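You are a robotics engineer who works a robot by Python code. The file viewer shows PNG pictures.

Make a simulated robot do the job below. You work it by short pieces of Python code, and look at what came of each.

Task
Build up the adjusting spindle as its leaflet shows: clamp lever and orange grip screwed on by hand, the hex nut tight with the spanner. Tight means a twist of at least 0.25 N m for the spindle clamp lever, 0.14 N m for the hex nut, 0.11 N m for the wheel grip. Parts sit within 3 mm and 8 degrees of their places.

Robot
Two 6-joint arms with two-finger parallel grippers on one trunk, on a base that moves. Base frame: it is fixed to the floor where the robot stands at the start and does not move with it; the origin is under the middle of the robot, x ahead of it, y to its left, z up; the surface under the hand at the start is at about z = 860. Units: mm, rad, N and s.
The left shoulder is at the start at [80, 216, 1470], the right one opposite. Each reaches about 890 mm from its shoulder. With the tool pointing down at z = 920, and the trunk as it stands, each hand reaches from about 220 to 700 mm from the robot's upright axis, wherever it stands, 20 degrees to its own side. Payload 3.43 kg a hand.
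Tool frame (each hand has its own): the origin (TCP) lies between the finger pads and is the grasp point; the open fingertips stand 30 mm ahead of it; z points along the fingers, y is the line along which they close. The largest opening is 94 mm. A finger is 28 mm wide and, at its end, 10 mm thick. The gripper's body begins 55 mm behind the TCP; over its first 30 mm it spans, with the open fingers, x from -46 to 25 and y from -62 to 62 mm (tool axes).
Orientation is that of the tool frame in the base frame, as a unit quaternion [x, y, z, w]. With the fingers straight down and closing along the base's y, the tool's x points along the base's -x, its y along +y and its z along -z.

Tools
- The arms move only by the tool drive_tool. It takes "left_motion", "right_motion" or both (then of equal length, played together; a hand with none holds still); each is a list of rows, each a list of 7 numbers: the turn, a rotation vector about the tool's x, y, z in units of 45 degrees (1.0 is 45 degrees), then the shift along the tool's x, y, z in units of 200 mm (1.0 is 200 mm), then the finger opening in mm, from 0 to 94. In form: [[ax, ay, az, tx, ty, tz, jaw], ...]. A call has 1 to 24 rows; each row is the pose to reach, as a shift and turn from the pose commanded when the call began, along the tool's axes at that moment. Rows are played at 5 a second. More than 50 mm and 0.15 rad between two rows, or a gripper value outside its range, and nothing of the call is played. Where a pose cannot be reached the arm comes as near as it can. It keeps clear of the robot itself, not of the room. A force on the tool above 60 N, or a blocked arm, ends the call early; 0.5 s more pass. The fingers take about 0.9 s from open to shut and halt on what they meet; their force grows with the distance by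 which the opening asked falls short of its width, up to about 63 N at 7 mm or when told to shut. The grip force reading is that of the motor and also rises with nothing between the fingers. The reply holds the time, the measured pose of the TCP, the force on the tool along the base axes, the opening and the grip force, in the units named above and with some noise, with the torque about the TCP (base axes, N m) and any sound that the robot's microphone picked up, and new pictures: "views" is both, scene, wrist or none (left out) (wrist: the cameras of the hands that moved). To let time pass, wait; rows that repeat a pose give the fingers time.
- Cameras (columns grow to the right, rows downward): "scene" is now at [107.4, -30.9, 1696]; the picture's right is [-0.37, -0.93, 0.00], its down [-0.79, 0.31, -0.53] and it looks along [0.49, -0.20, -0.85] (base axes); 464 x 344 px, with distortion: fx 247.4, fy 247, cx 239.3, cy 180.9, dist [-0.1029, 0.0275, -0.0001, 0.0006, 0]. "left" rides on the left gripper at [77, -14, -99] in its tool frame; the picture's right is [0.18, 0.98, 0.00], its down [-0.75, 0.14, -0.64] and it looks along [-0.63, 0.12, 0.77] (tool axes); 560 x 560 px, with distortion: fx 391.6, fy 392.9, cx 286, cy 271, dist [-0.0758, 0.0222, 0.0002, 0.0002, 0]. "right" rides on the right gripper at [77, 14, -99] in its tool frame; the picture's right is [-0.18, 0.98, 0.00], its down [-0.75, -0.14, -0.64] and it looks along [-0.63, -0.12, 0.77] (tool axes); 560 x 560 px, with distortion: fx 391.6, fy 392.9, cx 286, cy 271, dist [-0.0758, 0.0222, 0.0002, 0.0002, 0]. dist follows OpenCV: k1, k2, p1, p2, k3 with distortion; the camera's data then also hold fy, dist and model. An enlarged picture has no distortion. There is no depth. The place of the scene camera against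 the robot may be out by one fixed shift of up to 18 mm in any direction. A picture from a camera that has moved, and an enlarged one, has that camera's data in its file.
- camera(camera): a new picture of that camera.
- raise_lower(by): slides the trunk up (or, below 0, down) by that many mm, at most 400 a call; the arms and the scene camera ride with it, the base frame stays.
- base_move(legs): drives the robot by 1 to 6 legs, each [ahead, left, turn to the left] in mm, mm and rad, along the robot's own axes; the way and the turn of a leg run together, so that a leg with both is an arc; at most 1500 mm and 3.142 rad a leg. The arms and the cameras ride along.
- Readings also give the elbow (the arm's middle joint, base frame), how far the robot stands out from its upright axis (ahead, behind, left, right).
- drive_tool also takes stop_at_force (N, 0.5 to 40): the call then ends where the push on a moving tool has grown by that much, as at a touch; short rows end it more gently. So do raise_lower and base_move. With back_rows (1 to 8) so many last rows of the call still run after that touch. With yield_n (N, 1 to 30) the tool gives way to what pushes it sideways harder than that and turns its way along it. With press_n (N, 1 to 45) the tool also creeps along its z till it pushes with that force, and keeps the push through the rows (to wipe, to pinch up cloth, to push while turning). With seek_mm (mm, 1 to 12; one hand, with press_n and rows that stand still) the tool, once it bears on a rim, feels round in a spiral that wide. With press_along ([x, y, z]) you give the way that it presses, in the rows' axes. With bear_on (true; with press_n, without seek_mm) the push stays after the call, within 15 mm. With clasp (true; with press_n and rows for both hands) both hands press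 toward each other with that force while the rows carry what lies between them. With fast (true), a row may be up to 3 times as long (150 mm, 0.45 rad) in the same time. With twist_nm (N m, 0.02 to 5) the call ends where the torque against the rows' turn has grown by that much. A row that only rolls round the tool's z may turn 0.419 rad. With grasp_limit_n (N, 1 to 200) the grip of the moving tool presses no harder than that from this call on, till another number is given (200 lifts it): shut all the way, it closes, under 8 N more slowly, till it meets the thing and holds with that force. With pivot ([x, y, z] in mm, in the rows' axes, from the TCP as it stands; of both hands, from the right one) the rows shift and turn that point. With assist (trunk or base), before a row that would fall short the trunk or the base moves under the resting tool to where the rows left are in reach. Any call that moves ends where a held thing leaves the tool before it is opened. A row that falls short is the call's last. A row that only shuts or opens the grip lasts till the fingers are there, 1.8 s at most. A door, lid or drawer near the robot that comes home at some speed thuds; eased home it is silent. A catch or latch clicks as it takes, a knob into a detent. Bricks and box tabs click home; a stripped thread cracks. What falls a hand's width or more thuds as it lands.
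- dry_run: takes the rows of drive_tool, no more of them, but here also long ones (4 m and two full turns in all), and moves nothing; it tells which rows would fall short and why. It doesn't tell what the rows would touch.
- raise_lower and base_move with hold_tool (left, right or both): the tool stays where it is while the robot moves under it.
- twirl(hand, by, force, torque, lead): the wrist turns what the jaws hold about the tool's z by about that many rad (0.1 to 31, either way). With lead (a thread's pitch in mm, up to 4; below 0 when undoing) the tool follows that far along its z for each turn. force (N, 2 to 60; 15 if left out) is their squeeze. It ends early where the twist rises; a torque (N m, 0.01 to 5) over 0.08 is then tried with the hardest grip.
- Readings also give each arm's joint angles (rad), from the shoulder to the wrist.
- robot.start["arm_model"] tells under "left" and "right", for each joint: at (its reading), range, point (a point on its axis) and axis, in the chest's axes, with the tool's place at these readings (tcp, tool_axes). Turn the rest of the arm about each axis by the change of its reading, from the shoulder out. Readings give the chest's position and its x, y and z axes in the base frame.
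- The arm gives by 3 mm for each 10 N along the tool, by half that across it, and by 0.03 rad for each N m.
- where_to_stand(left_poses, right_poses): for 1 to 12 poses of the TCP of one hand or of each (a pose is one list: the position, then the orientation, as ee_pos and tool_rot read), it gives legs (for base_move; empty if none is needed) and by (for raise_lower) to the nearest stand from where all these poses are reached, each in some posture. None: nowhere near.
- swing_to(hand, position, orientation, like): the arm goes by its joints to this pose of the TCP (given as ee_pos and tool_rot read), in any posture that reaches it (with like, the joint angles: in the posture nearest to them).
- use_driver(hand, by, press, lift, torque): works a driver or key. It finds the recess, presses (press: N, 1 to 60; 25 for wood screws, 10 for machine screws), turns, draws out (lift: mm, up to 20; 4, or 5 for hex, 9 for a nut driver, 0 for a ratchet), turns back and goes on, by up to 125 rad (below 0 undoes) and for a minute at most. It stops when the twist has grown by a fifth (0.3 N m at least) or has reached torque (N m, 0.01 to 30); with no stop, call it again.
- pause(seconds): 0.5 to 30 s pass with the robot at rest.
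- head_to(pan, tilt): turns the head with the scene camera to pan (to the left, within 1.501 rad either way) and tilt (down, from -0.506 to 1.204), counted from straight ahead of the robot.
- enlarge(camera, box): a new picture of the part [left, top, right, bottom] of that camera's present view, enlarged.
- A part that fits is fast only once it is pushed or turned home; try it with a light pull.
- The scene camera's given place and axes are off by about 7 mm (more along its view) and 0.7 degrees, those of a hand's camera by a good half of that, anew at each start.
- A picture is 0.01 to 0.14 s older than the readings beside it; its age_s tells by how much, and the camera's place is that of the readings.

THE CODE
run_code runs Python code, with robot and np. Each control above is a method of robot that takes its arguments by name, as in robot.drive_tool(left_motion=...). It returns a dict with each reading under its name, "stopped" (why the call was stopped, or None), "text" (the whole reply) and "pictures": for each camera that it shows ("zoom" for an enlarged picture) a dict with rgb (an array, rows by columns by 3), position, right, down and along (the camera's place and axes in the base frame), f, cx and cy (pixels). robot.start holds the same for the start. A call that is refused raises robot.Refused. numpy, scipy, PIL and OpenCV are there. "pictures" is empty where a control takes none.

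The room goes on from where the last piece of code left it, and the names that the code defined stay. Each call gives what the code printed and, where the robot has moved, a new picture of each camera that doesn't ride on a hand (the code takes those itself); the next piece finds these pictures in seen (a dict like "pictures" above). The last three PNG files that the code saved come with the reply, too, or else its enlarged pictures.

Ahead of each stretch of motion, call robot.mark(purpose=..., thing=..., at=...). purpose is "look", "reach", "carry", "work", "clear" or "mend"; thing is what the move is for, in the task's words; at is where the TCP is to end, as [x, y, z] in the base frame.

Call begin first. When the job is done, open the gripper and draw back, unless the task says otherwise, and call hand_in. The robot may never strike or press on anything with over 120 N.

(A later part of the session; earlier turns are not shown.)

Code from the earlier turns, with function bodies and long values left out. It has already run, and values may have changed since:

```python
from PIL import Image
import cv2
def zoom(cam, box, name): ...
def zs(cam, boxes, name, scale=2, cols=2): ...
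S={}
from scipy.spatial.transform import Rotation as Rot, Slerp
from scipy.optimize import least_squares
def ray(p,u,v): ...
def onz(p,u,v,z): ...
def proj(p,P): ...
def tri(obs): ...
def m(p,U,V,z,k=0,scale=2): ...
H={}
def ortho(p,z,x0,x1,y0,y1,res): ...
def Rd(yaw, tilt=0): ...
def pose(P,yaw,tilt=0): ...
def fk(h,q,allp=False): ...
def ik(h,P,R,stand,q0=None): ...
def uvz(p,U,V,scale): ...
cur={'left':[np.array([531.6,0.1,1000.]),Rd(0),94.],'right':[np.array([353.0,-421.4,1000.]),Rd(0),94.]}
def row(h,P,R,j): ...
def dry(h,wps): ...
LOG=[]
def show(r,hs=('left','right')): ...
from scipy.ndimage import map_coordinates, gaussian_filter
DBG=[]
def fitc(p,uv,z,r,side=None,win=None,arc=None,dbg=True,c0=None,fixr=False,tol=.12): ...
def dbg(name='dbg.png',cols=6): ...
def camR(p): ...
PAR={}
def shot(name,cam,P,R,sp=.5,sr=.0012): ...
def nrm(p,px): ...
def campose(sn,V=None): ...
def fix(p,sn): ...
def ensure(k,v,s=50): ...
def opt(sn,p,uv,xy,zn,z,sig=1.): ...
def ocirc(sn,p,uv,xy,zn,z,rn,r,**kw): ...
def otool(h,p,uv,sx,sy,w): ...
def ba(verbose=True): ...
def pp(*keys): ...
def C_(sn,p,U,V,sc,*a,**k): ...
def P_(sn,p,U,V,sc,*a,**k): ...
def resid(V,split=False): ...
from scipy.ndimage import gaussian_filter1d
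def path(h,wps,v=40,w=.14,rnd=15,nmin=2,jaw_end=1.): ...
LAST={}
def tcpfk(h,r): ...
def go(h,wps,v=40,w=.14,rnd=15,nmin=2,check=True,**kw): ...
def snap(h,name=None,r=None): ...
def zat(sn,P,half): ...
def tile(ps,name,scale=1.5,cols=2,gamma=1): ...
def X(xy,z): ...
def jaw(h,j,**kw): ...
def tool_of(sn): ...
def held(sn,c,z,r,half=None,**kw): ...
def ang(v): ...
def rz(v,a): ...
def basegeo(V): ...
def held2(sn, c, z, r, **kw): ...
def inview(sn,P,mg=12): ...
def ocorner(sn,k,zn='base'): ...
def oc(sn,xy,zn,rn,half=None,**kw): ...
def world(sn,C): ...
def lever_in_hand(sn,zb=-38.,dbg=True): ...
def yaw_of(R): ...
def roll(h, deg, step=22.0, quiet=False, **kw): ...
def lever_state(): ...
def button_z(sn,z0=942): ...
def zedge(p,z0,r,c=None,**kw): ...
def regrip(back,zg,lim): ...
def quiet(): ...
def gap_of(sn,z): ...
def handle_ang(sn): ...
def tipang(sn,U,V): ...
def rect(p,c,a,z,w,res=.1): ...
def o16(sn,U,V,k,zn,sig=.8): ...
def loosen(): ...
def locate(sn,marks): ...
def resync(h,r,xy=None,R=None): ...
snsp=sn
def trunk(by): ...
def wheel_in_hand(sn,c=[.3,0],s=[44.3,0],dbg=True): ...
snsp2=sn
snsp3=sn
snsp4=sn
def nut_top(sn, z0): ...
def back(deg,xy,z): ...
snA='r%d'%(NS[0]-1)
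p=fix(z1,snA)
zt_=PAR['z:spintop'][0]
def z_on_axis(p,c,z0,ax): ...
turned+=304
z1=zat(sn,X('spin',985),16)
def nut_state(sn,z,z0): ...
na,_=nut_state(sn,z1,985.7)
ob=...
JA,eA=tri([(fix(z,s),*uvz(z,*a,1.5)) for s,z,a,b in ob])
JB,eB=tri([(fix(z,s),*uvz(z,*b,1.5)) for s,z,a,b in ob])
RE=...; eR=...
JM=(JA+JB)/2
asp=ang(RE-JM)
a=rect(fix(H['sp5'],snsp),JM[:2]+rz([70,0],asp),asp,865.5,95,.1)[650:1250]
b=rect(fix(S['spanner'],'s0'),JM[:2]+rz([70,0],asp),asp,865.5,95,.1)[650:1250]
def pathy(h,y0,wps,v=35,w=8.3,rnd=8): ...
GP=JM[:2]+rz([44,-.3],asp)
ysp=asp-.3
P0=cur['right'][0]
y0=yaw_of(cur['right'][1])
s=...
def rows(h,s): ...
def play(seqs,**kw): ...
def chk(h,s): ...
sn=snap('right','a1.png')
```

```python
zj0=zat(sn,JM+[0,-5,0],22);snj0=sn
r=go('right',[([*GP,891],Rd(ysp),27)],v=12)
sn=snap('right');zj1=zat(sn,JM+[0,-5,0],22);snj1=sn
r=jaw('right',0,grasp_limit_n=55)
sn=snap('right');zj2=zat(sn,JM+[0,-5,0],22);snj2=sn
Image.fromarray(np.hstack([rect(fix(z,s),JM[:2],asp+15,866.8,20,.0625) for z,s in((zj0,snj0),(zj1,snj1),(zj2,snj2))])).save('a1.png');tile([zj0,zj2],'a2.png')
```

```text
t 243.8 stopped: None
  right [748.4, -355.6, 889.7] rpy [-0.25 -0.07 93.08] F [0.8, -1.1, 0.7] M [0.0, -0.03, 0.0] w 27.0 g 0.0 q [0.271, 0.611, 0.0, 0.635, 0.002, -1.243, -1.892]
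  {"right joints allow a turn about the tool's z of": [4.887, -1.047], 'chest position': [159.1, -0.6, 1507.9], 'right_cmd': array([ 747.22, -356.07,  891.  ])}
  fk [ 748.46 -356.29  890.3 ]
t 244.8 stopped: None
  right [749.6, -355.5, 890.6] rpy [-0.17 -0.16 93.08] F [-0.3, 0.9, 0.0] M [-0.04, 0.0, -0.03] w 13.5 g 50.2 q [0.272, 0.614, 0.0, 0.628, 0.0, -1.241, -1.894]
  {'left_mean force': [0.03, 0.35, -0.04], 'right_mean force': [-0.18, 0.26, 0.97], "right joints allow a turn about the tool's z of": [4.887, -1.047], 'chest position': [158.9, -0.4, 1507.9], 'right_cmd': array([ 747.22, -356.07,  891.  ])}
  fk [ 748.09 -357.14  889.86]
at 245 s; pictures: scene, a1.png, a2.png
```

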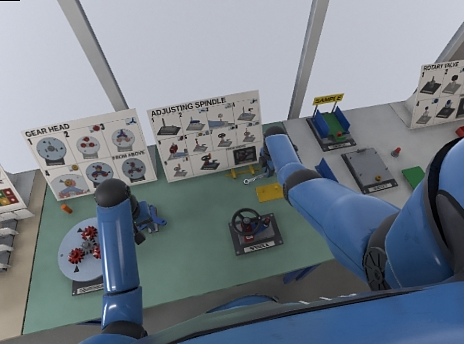

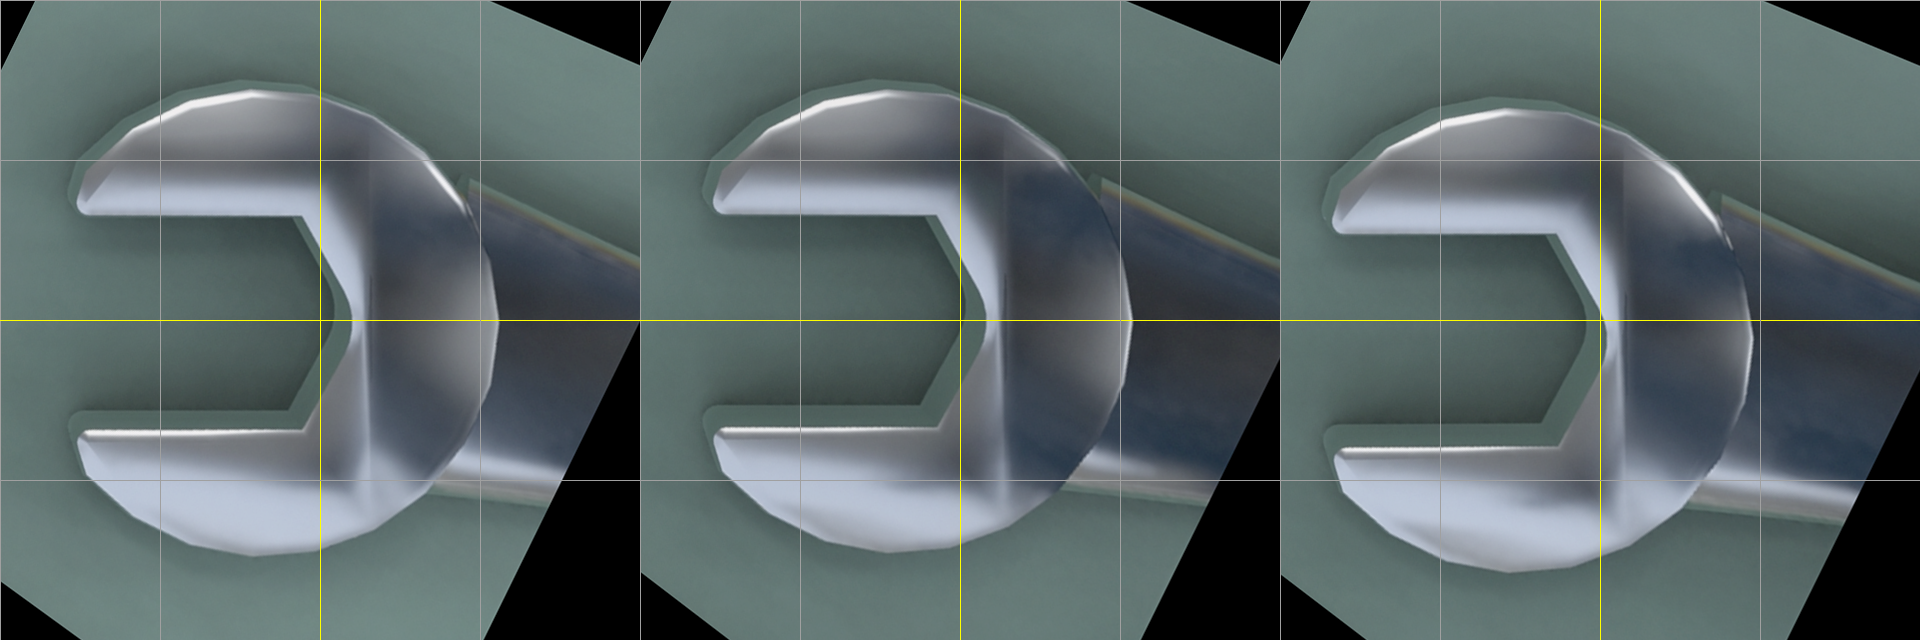

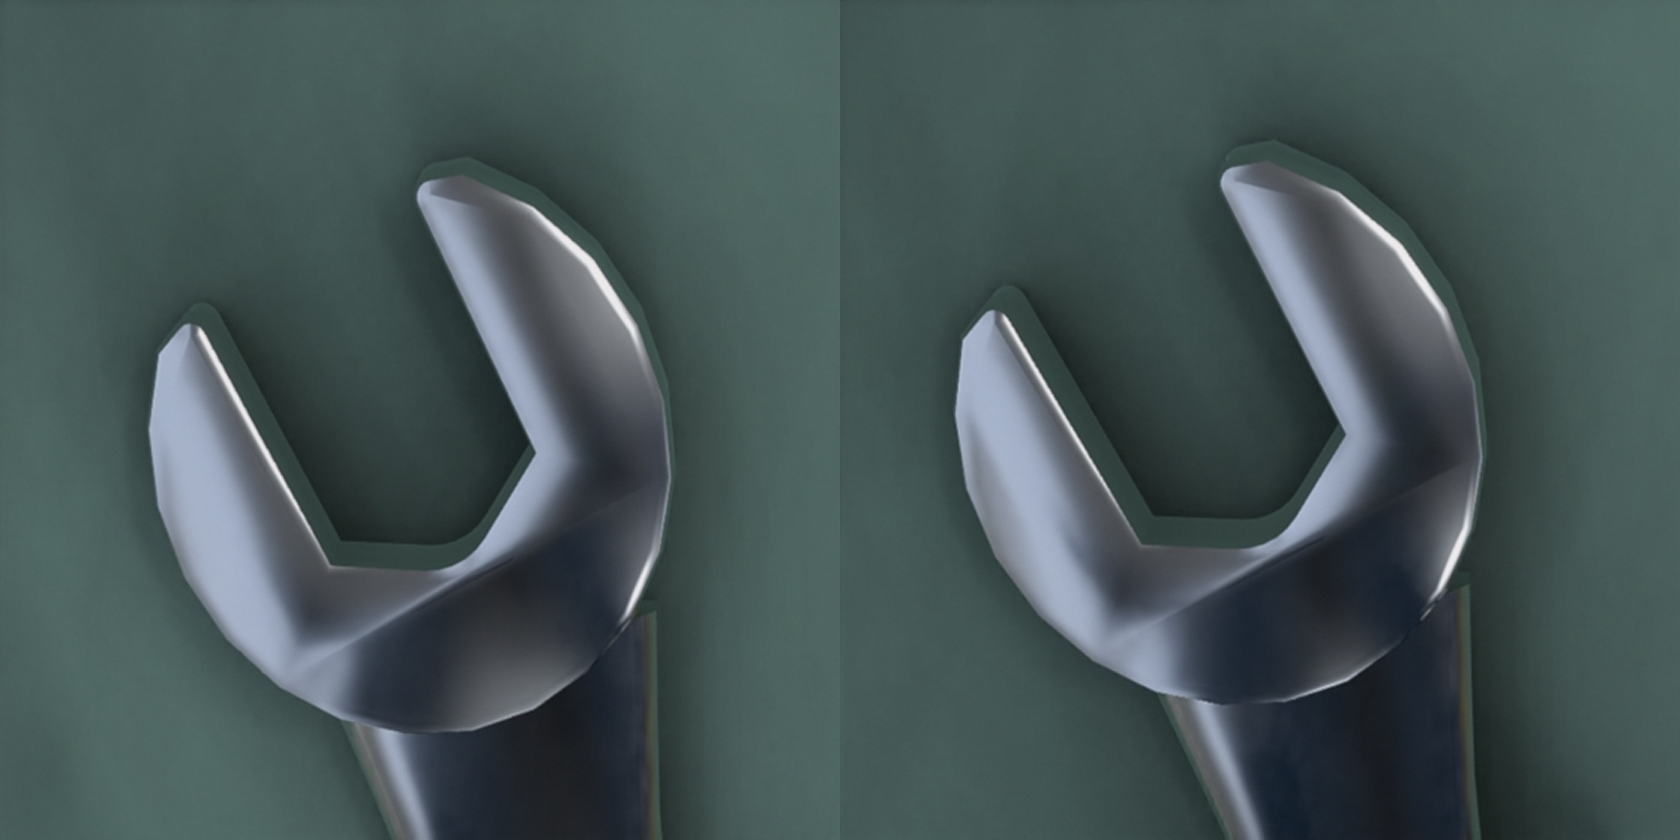

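```python
zj=-24.
def edge_line(p,z,a,b,win=.8):
    im=gaussian_filter(np.sqrt(p['rgb'].astype(float)+4),(1.,1.,0));d=(b-a)/np.linalg.norm(b-a);n=np.array([-d[1],d[0]]);ts=np.linspace(-win,win,65);E=[]
    for c in np.linspace(a,b,25):
        Q=c+ts[:,None]*n;q=proj(p,np.c_[Q,np.full(len(Q),z)]);v=np.stack([map_coordinates(im[...,k],[q[:,1],q[:,0]],order=3,mode='nearest') for k in range(3)],1);E.append(Q[np.linalg.norm(np.gradient(v,axis=0),axis=1).argmax()])
    E=np.array(E);u=(E-a)@d;v=(E-a)@n;s=least_squares(lambda x:x[0]+x[1]*u-v,[np.median(v),0],loss='cauchy',f_scale=.04);return a+n*s.x[0],ang(d+n*s.x[1])
pT=fix(zj2,'Tright');jA=m(pT,1346,434,zj,scale=1.5)[:2];jB=m(pT,1140,546,zj,scale=1.5)[:2];jA2=m(pT,1222,186,zj,scale=1.5)[:2]
print(jA,jB,np.linalg.norm(jA-jB),ang(jA-jA2),ang(jA-jB)-90)
def jaw_in_hand(sn,jA,aj):
    z=zat(sn,world(sn,[*(jA+rz([-6,-6.7],aj)),zj]),20);p=fix(z,'Tright')
    q,a=edge_line(p,zj,jA+rz([-12,0],aj),jA+rz([-1,0],aj));q2,a2=edge_line(p,zj,jA+rz([.8,0],aj-60),jA+rz([4.2,0],aj-60),.45)
    t=np.linalg.solve(np.c_[rz([1,0],a),-rz([1,0],a2)],q2-q);A_=q+rz([t[0],0],a);print('jaw corner',A_,'dir',round(a,2));return A_,a,z
jA,aj,_=jaw_in_hand(sn,jA,ang(jA-jA2))
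JC=jA+rz([-5.3,-6.7],aj);print('jaw centre',JC)
adir=na+120;yj=adir-aj;SP=PAR['xy:spin'].copy();TF=SP-rz(JC,yj);u=rz([1,0],adir);print(yj,TF)
SPICK=(cur['right'][0].copy(),ysp,tool_of(snj1)[0].copy())
P0=cur['right'][0]
s=pathy('right',ysp,[(P0+[-3,0,45],ysp,0),([665,-275,1030],ysp+10,0),([*(TF+u*26),1032],yj,0),([*(TF+u*22),1012],yj,0),([*(TF+u*15),1010],yj,0)],v=26,w=6,rnd=7);print(len(s));chk('right',s)
robot.mark(purpose='carry',thing='spanner',at=[*TF,1010])
r=play({'right':s})
sn=snap('right','a1.png');jA,aj,z=jaw_in_hand(sn,jA,aj);z=zat(sn,X('spin',986)+np.r_[u*6,0],22);tile([z],'a2.png',gamma=.7)
```

```text
[-46.72   5.22] [-42.98  -7.8 ] 13.550076150022639 15.1580032019332 16.053461374097353
jaw corner [-46.69   5.18] dir 15.42
jaw centre [-50.02  -2.69]
123.27883702221203 [ 513.87 -130.55]
20
t 249.1 stopped: None
  right [503.0, -120.3, 1008.6] rpy [  0.05  -0.1  123.03] F [-0.3, 0.8, -1.8] M [-0.02, -0.02, -0.02] w 13.5 g 50.6 q [-0.346, -0.187, 0.0, 2.096, 0.002, -1.909, -1.801]
  {"right joints allow a turn about the tool's z of": [4.712, -1.047], 'chest position': [158.7, -0.2, 1507.0], 'right_cmd': array([ 502.6 , -120.65, 1010.  ])}
  fk [ 503.35 -120.08 1009.76]
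jaw corner [-46.75   5.24] dir 15.55
at 249 s; pictures: scene, a1.png, a2.png
```

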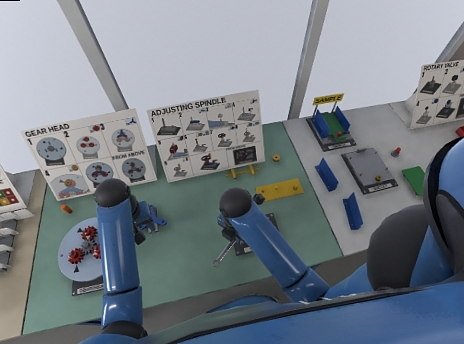

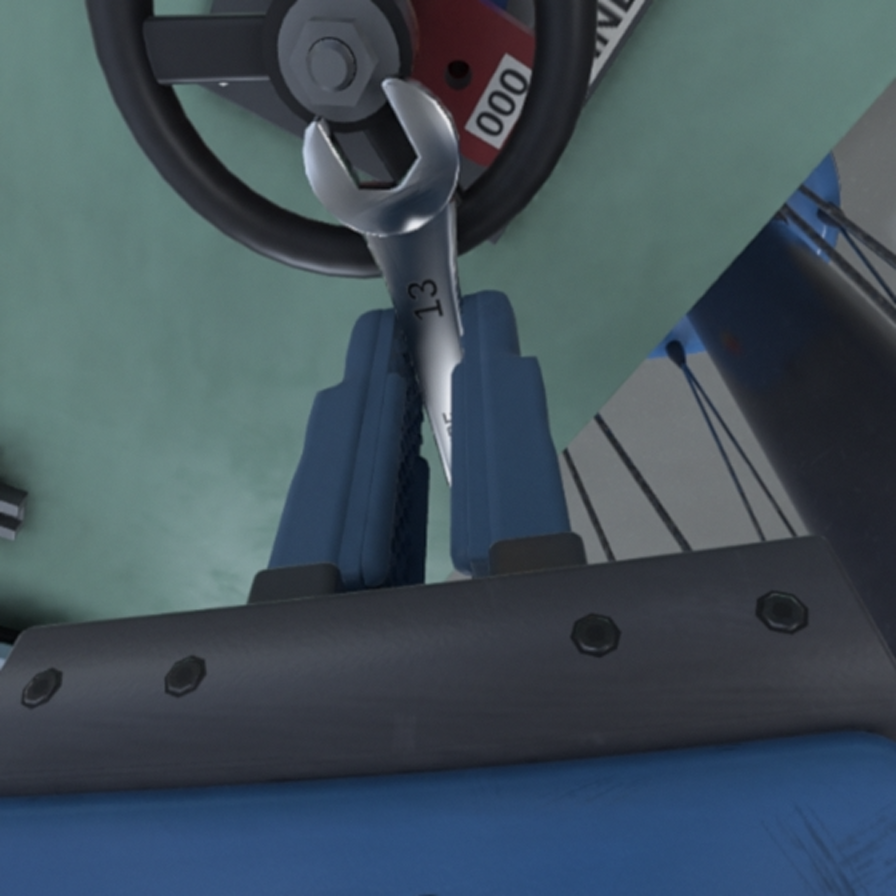

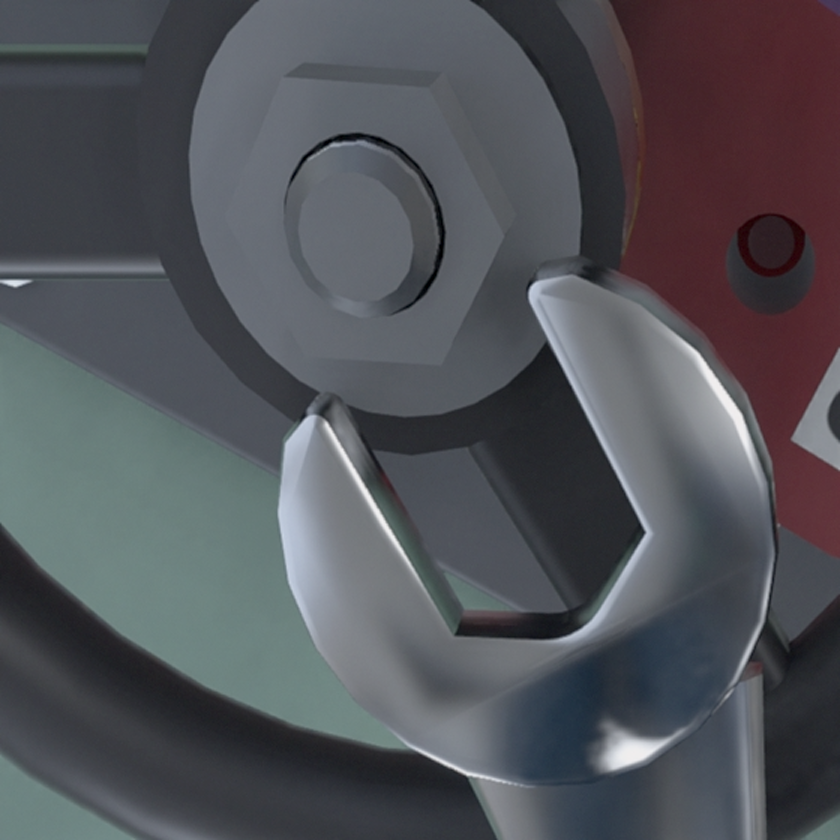

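```python
def nut_in_hand(sn,z,c0,a0,zn):
    p=fix(z,'Tright');im=gaussian_filter(np.sqrt(z['rgb'].astype(float)+4),(1.2,1.2,0));g=np.sqrt((np.gradient(im,axis=0)**2+np.gradient(im,axis=1)**2).sum(2));g=np.minimum(g,np.percentile(g,90))
    ct,rt,_=fitc(p,None,zn+3.25,3.,c0=c0,win=.8);cw,rw,_=fitc(p,None,zn-6.75,11.02,c0=c0,win=1.2)
    def score(a):
        C=[ct+rz([7.53,0],a+60*k) for k in range(7)];E=np.concatenate([np.linspace(C[k],C[k+1],20) for k in range(6)]);q=proj(p,np.c_[E,np.full(len(E),zn)]);return map_coordinates(g,[q[:,1],q[:,0]],order=1).mean()
    a=max((score(a),a) for a in a0+np.arange(-12,12,.1))[1]
    JC=jA+rz([-5.3,-6.7],aj);print('tip r',round(rt,2),'washer r',round(rw,2),'washer c',rz(cw-JC,-aj),'nut in jaw frame',rz(ct-JC,-aj),'angle',round(a-aj,1));return ct,a
P,R=tool_of(sn);d=(R*Rd(0).inv()).inv().apply(X('spin',985.65)-P);print(d)
cN,aN=nut_in_hand(sn,z,d[:2]+[.5,0],aj,d[2]);JC=jA+rz([-5.3,-6.7],aj)
Image.fromarray(rect(fix(z,'Tright'),JC+rz([-10,0],aj),aj,zj,18,.036)).save('a1.png');dbg()
```

```text
[-64.57  -5.88 -24.01]
tip r 3.61 washer r 10.96 washer c [-15.07   0.82] nut in jaw frame [-14.7    1.24] angle -0.2
at 249 s; pictures: a1.png, dbg.png
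```

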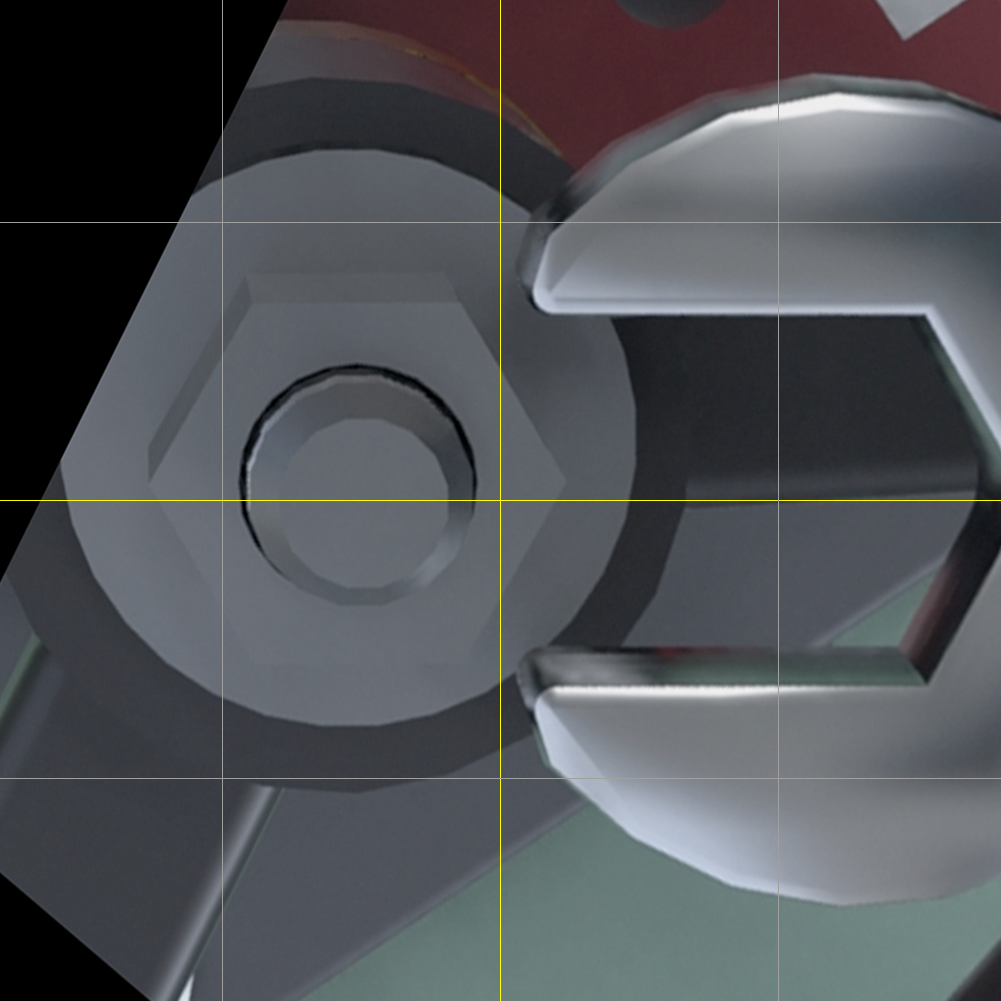

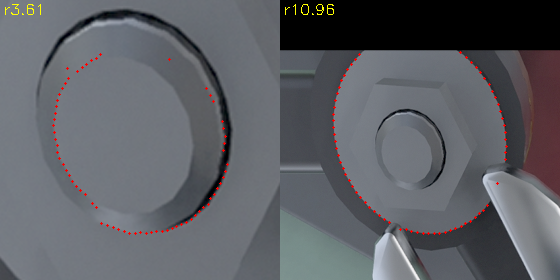

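```python
P0=cur['right'][0].copy();Rj=cur['right'][1]
seq=[(P0+np.r_[rz([-a,.55],adir),0],Rj,0) for a in (.8,1.8,2.8,4,5.5,7.5,10,12.5,14.2,15.)]
robot.mark(purpose='work',thing='hex nut',at=[*seq[-1][0]])
r=play({'right':seq},stop_at_force=5)
def jaw_view():
    global jA,aj,JC
    sn=snap('right');z=zat(sn,X('spin',986),20);JC=jA+rz([-5.3,-6.7],aj)
    Image.fromarray(rect(fix(z,'Tright'),JC,aj,zj,18,.04)).save('a1.png');return sn,z
sn,z=jaw_view()
```

```text
t 251.5 stopped: None
  right [514.5, -131.2, 1009.5] rpy [  0.21  -0.15 122.87] F [-1.7, 0.5, -1.4] M [0.01, 0.08, -0.08] w 13.5 g 50.3 q [-0.297, -0.164, 0.0, 2.077, 0.002, -1.916, -1.847]
  {"right joints allow a turn about the tool's z of": [4.712, -1.047], 'chest position': [158.4, -0.5, 1506.5], 'right_cmd': array([ 513.51, -130.97, 1010.  ])}
  fk [ 514.86 -130.93 1010.39]
at 251 s; pictures: scene, a1.png
```

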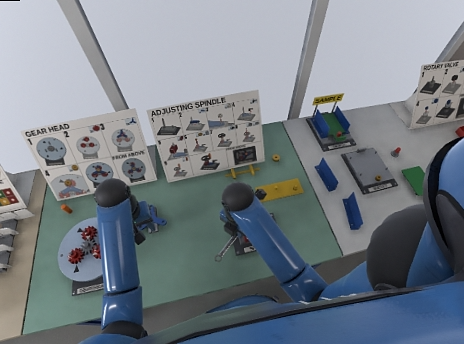

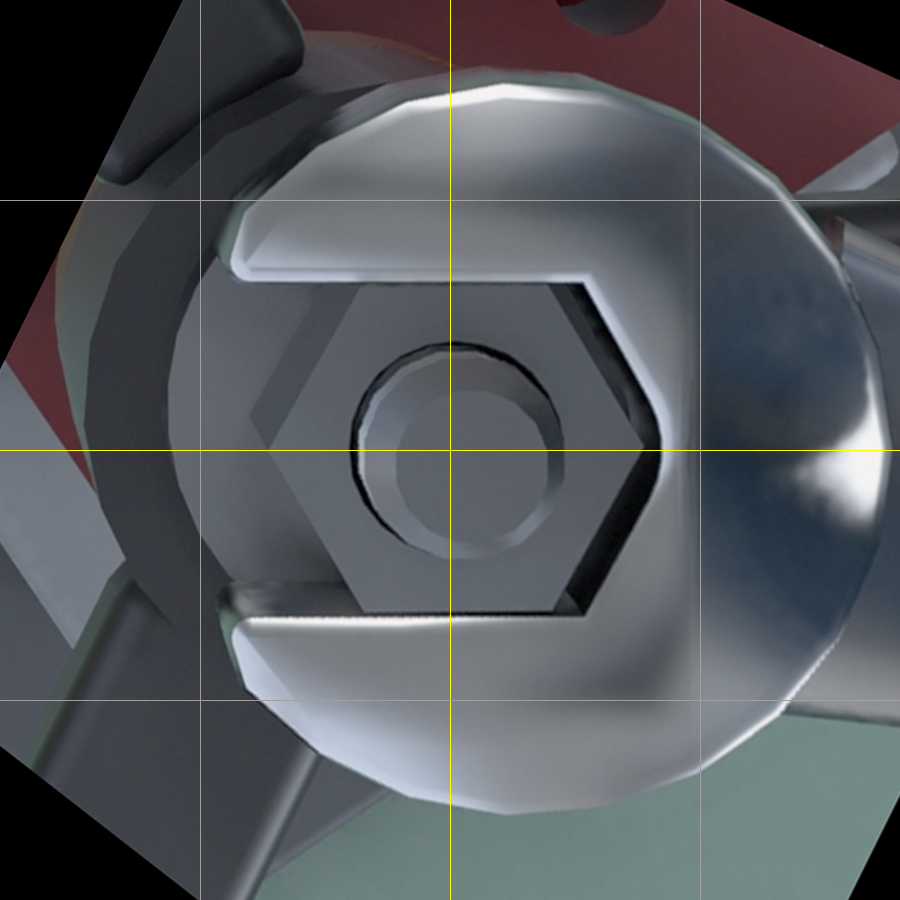

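```python
PV=JC+rz([.25,0],aj);pv=[float(-PV[0]),float(PV[1]),27.]
def tau(r):
    F=np.array(r.get('right_mean force',r['right_contact_force']));d=-Rot.from_quat(r['right_tool_rot']).apply(pv)/1000
    t=r['right_moment'][2]+d[0]*F[1]-d[1]*F[0];print('  torque about the nut',round(t,3),'yaw',round(yaw_of(tcpfk('right',r)[1]),1));return t
def swing(angs,**kw):
    r=robot.drive_tool(right_motion=[[0,0,float(a/45),0,0,0,0.] for a in angs],pivot=pv,**kw);LAST['r']=r
    R0=cur['right'][1];R1=R0*Rot.from_euler('z',angs[-1],degrees=True)
    if r['stopped']: cur['right'][0],cur['right'][1]=tcpfk('right',r)
    else: cur['right'][0]=cur['right'][0]+R0.apply(pv)-R1.apply(pv);cur['right'][1]=R1
    show(r,('right',));tau(r);return r
r=swing(np.cumsum([2,4,6,7,7,7,6,5,4,4]+[3]*14),twist_nm=.2)
sn,z=jaw_view()
```

```text
t 256.6 stopped: None
  right [586.7, -143.4, 1009.8] rpy [ 0.14  0.08 29.07] F [-2.4, 1.5, -0.9] M [0.04, 0.02, -0.09] w 13.5 g 51.3 q [-0.199, 0.014, 0.0, 1.89, 0.005, -1.906, -0.305]
  {"right joints allow a turn about the tool's z of": [3.316, -2.618], 'chest position': [158.3, -0.2, 1506.5]}
  torque about the nut 0.037 yaw 29.1
at 257 s; pictures: scene, a1.png
```

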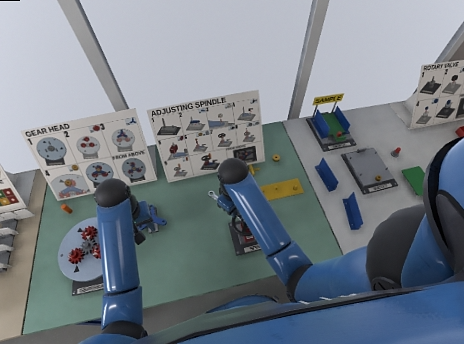

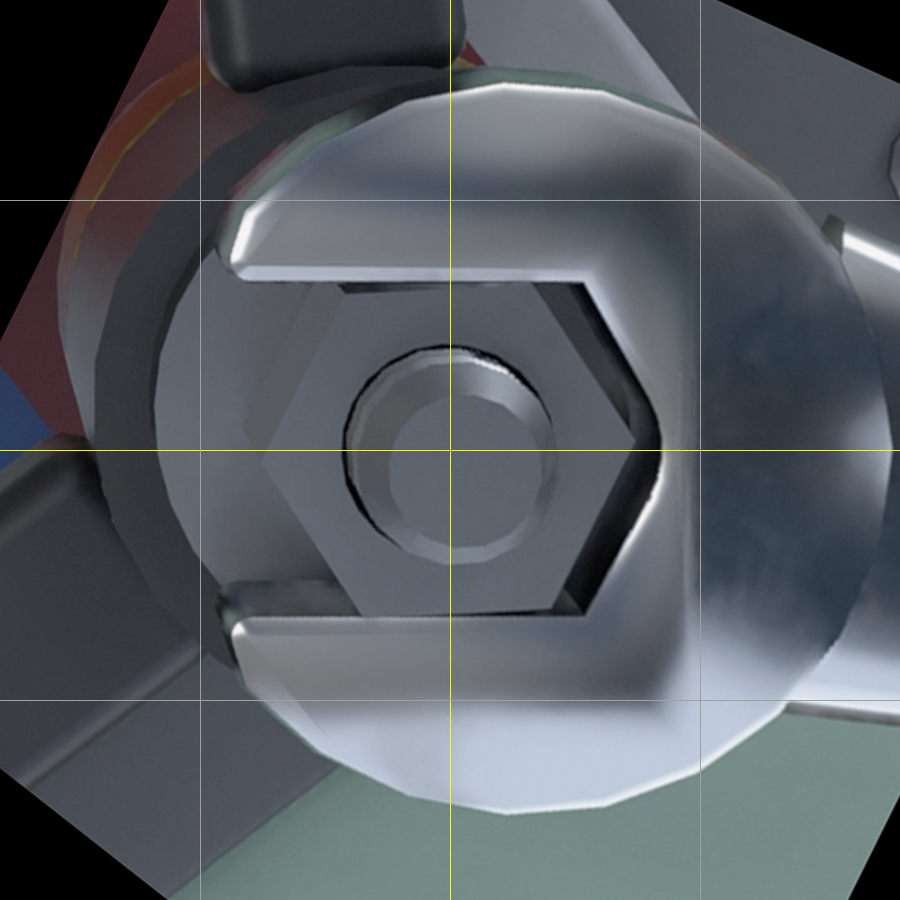

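```python
for i in range(6):
    r=swing(np.cumsum([2,2.5,2.5,2.5,1.5]),twist_nm=.25)
    with quiet(): t=tau(r)
    if r['stopped'] or t>.12: break
sn,z=jaw_view()
```

```text
t 258.0 stopped: None
  right [590.0, -151.7, 1009.4] rpy [ 0.08 -0.24 18.3 ] F [0.3, 1.7, 0.0] M [0.03, 0.02, -0.06] w 13.5 g 50.4 q [-0.175, 0.019, 0.0, 1.887, 0.003, -1.902, -0.143]
  {"right joints allow a turn about the tool's z of": [3.142, -2.793], 'chest position': [158.6, 0.8, 1507.3]}
  torque about the nut 0.013 yaw 18.4
t 259.4 stopped: None
  right [593.2, -161.6, 1010.2] rpy [ 0.11 -0.12  7.11] F [-0.1, 2.6, -1.0] M [0.09, 0.02, -0.13] w 13.5 g 50.5 q [-0.148, 0.023, 0.0, 1.881, 0.002, -1.902, 0.026]
  {"right joints allow a turn about the tool's z of": [2.967, -2.967], 'chest position': [158.7, 0.6, 1507.3]}
  torque about the nut -0.002 yaw 7.1
t 260.7 stopped: None
  right [592.4, -170.8, 1009.0] rpy [ 0.23  0.12 -3.9 ] F [-0.8, 1.7, -1.9] M [0.01, 0.05, -0.05] w 13.5 g 50.6 q [-0.12, 0.021, 0.0, 1.881, 0.003, -1.902, 0.19]
  {"right joints allow a turn about the tool's z of": [2.793, -3.142], 'chest position': [158.8, 0.6, 1507.3]}
  torque about the nut 0.034 yaw -3.9
t 262.0 stopped: None
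  right [592.8, -180.8, 1010.9] rpy [  0.44   0.17 -14.82] F [0.2, 3.6, -1.9] M [0.08, -0.02, -0.17] w 13.5 g 50.7 q [-0.089, 0.016, 0.0, 1.89, 0.009, -1.906, 0.354]
  {"right joints allow a turn about the tool's z of": [2.618, -3.316], 'chest position': [158.8, 0.9, 1507.3]}
  torque about the nut 0.008 yaw -14.9
t 263.4 stopped: None
  right [589.9, -190.3, 1010.6] rpy [  0.31   0.19 -25.88] F [0.4, 0.8, -0.9] M [0.04, 0.01, -0.08] w 13.5 g 50.7 q [-0.066, 0.007, 0.0, 1.899, 0.007, -1.906, 0.522]
  {"right joints allow a turn about the tool's z of": [2.443, -3.491], 'chest position': [159.1, 0.3, 1507.3]}
  torque about the nut -0.035 yaw -25.9
t 264.8 stopped: None
  right [585.6, -198.7, 1009.9] rpy [ -0.04   0.11 -36.62] F [-0.2, -0.4, -1.3] M [-0.05, 0.0, 0.08] w 13.5 g 50.8 q [-0.049, -0.005, 0.0, 1.913, -0.002, -1.908, 0.689]
  {"right joints allow a turn about the tool's z of": [2.269, -3.665], 'chest position': [159.1, -1.0, 1508.2]}
  torque about the nut 0.058 yaw -36.6
at 265 s; pictures: scene, a1.png
```

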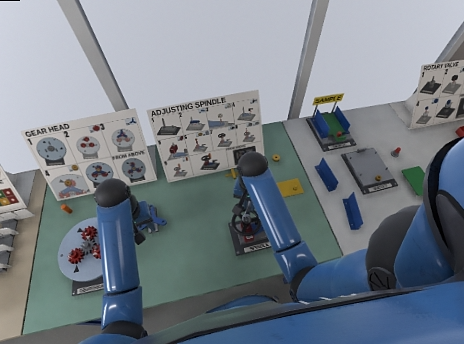

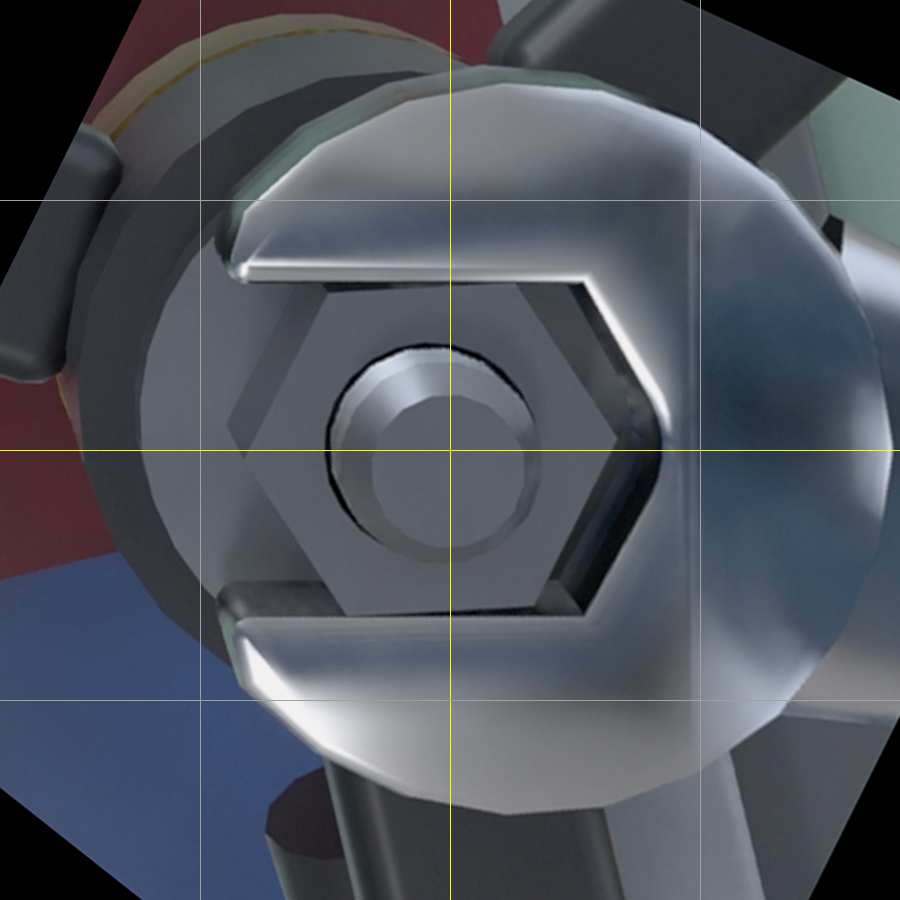

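```python
def swing(angs,dz=0,din=0,**kw):
    n=len(angs);f=np.minimum(1,np.arange(1,n+1)/min(n,5));dv=np.array([din*np.cos(np.radians(aj)),-din*np.sin(np.radians(aj)),-dz])
    r=robot.drive_tool(right_motion=[[0,0,float(a/45),*[float(t) for t in dv*k/200],0.] for a,k in zip(angs,f)],pivot=pv,**kw);LAST['r']=r
    R0=cur['right'][1];R1=R0*Rot.from_euler('z',angs[-1],degrees=True)
    if r['stopped']: cur['right'][0],cur['right'][1]=tcpfk('right',r)
    else: cur['right'][0]=cur['right'][0]+R0.apply(pv+dv)-R1.apply(pv);cur['right'][1]=R1
    show(r,('right',));tau(r);return r
for y in (-100,-130,-160): print(ik('right',[*(SP-rz(JC,y)),1011.5],Rd(y),(159.3,-.6,.0014,1507)))
r=swing(np.cumsum([2]+[3]*8+[1.5]),dz=1.3,din=.6,twist_nm=.16)
sn,z=jaw_view();Image.fromarray(cv2.resize(H[sn]['rgb'],None,fx=1.6,fy=1.6)).save('a2.png');print(tcpfk('right',r)[0])
```

```text
(array([ 0.02, -0.14,  0.  ,  2.06,  0.  , -1.92,  1.73]), np.float64(5.849256672444208e-11))
(array([-0.02, -0.21,  0.  ,  2.12,  0.  , -1.91,  2.29]), np.float64(1.4320707676328372e-11))
(array([-0.1 , -0.25,  0.  ,  2.15,  0.  , -1.91,  2.89]), np.float64(1.2107400099256085e-12))
t 267.1 stopped: None
  right [566.3, -213.7, 1011.6] rpy [  0.26   0.03 -64.42] F [1.0, 0.3, 0.0] M [0.06, 0.02, -0.04] w 13.5 g 50.2 q [0.0, -0.059, 0.0, 1.976, 0.003, -1.913, 1.126]
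  {"right joints allow a turn about the tool's z of": [1.745, -4.014], 'chest position': [157.9, 0.5, 1507.8]}
  torque about the nut 0.011 yaw -64.4
[ 567.12 -214.94 1011.29]
at 267 s; pictures: scene, a1.png, a2.png
```

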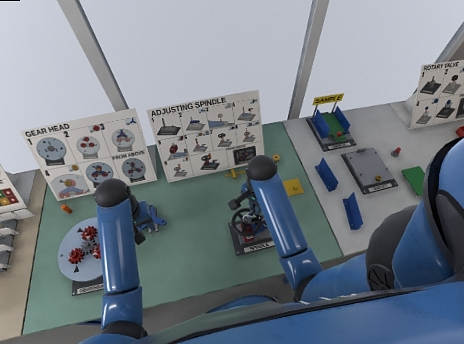

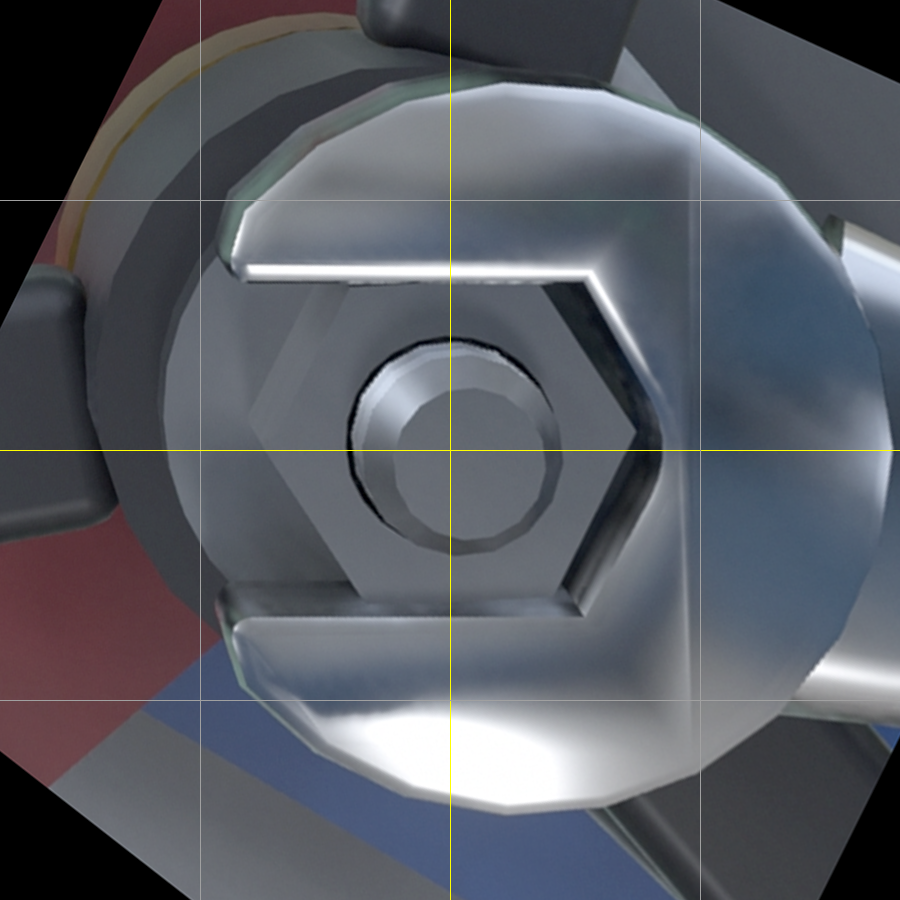

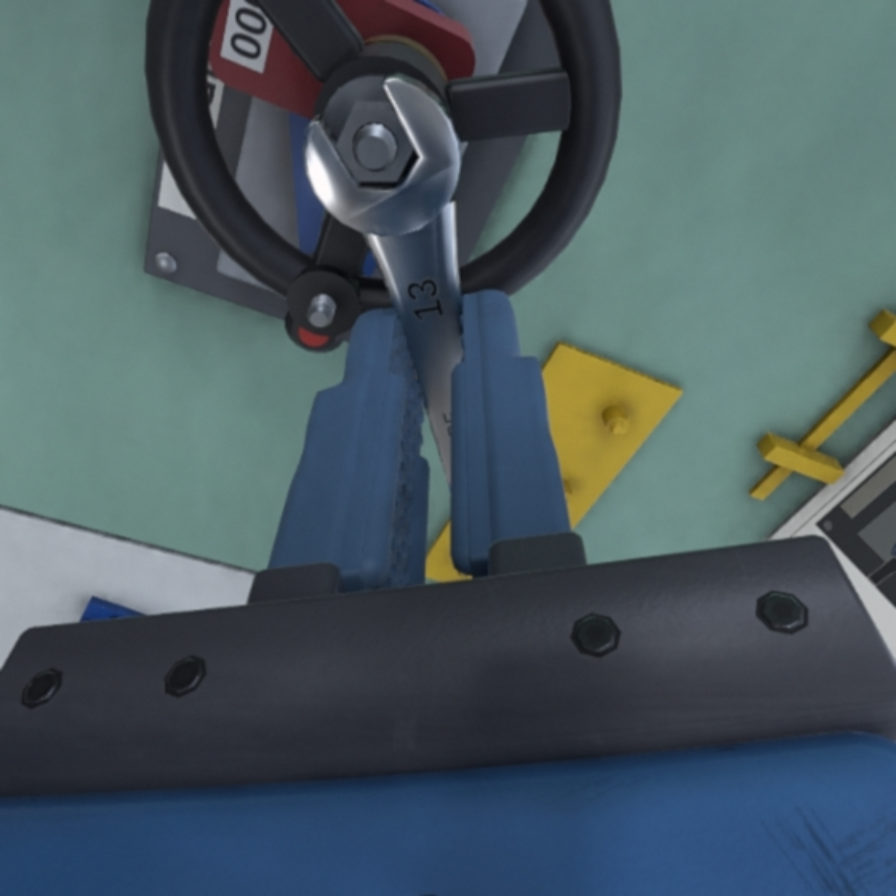

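```python
r=swing(np.cumsum([2]+[3]*14+[1.5]),twist_nm=.16)
sn,z=jaw_view();Image.fromarray(cv2.resize(H[sn]['rgb'],None,fx=1.6,fy=1.6)).save('a2.png');print(tcpfk('right',r)[0])
```

```text
t 270.5 stopped: None
  right [528.6, -217.2, 1010.8] rpy [   0.13    0.19 -109.54] F [-0.6, 0.3, -0.9] M [0.04, 0.02, 0.02] w 13.5 g 50.5 q [0.014, -0.162, 0.0, 2.079, 0.003, -1.911, 1.902]
  {"right joints allow a turn about the tool's z of": [1.047, -4.887], 'chest position': [157.4, 0.1, 1507.9]}
  torque about the nut -0.013 yaw -109.6
[ 530.04 -219.09 1011.61]
at 270 s; pictures: scene, a1.png, a2.png
```

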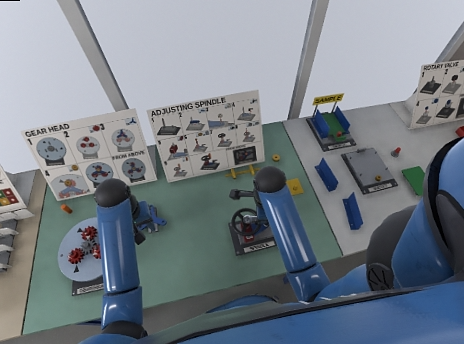

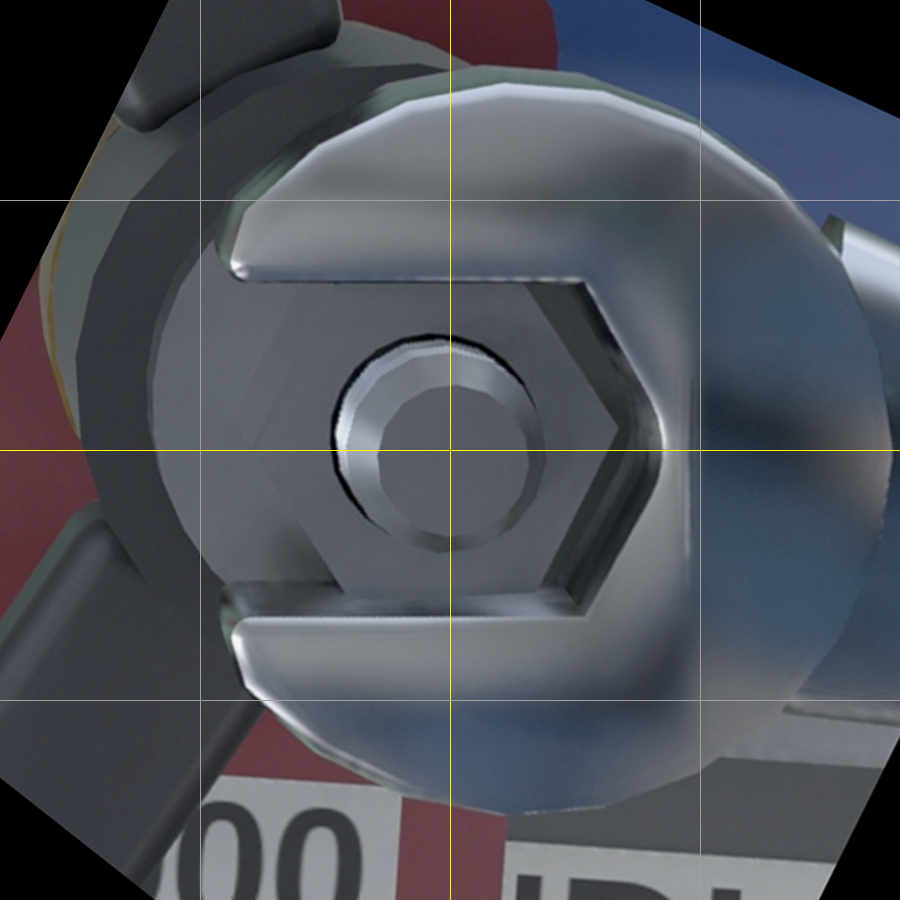

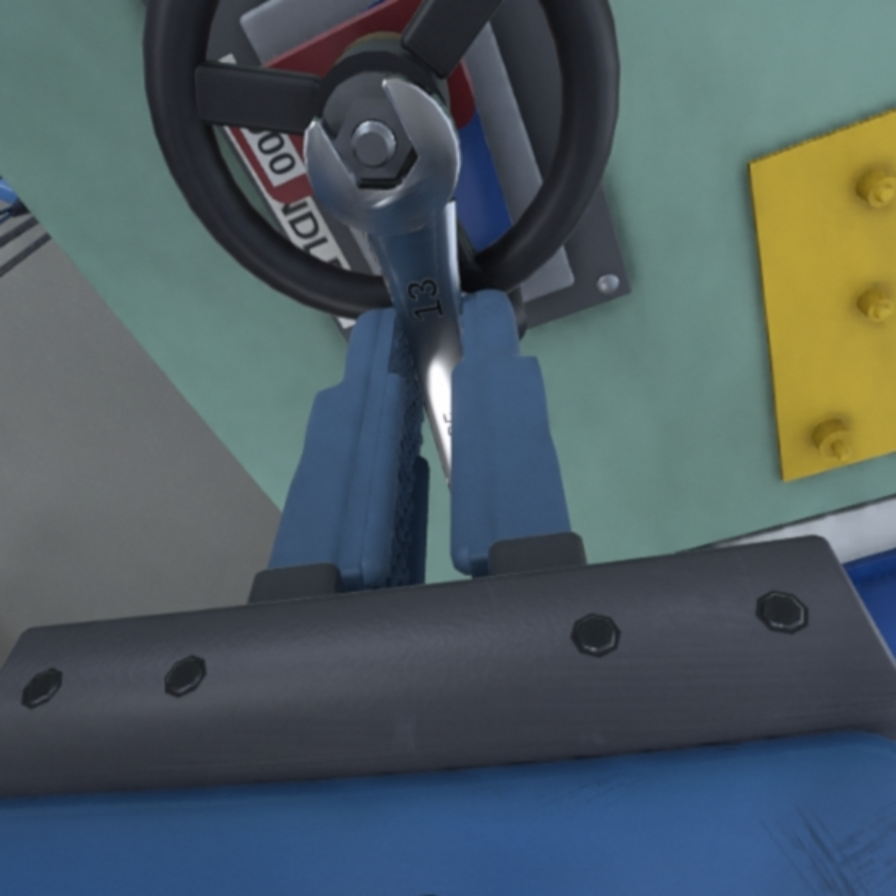

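```python
def tip_over_nut(z,uvt,uvb):
    p=fix(z,'Tright');f=lambda u,v:JC+rz([(u-450)*.04,(450-v)*.04],aj)
    ct,rt,_=fitc(p,None,zj,3.05,c0=f(*uvt),win=.3,arc=[(-110,110)]);cb,rb,_=fitc(p,None,zj,4.3,c0=f(*uvb),win=.1,arc=[(-85,85)])
    return ct,rt,cb,rb
z=zat(sn,X('spin',986),8);p=fix(z,'Tright');f=lambda u,v:JC+rz([(u-450)*.04,(450-v)*.04],aj)
ct,rt,_=fitc(p,None,zj,3.05,c0=f(454,461),win=.3,arc=[(-110,110)]);O=p['position'];a0=ang(O[:2]-ct);tn=np.linalg.norm(O[:2]-ct)/(O[2]-zj);print(rt,tn)
im=rect(p,ct,a0,zj,12.5,.02);im=np.clip((im.astype(float)-50)*2.5,0,255).astype(np.uint8);Image.fromarray(im).save('a1.png');DBG.clear()
print([k for r_ in LOG for k in r_ if 'sound' in k.lower() or 'heard' in k.lower() or 'micro' in k.lower()])
```

```text
3.0086961440549826 0.30216885881798894
[]
at 270 s; pictures: a1.png
```

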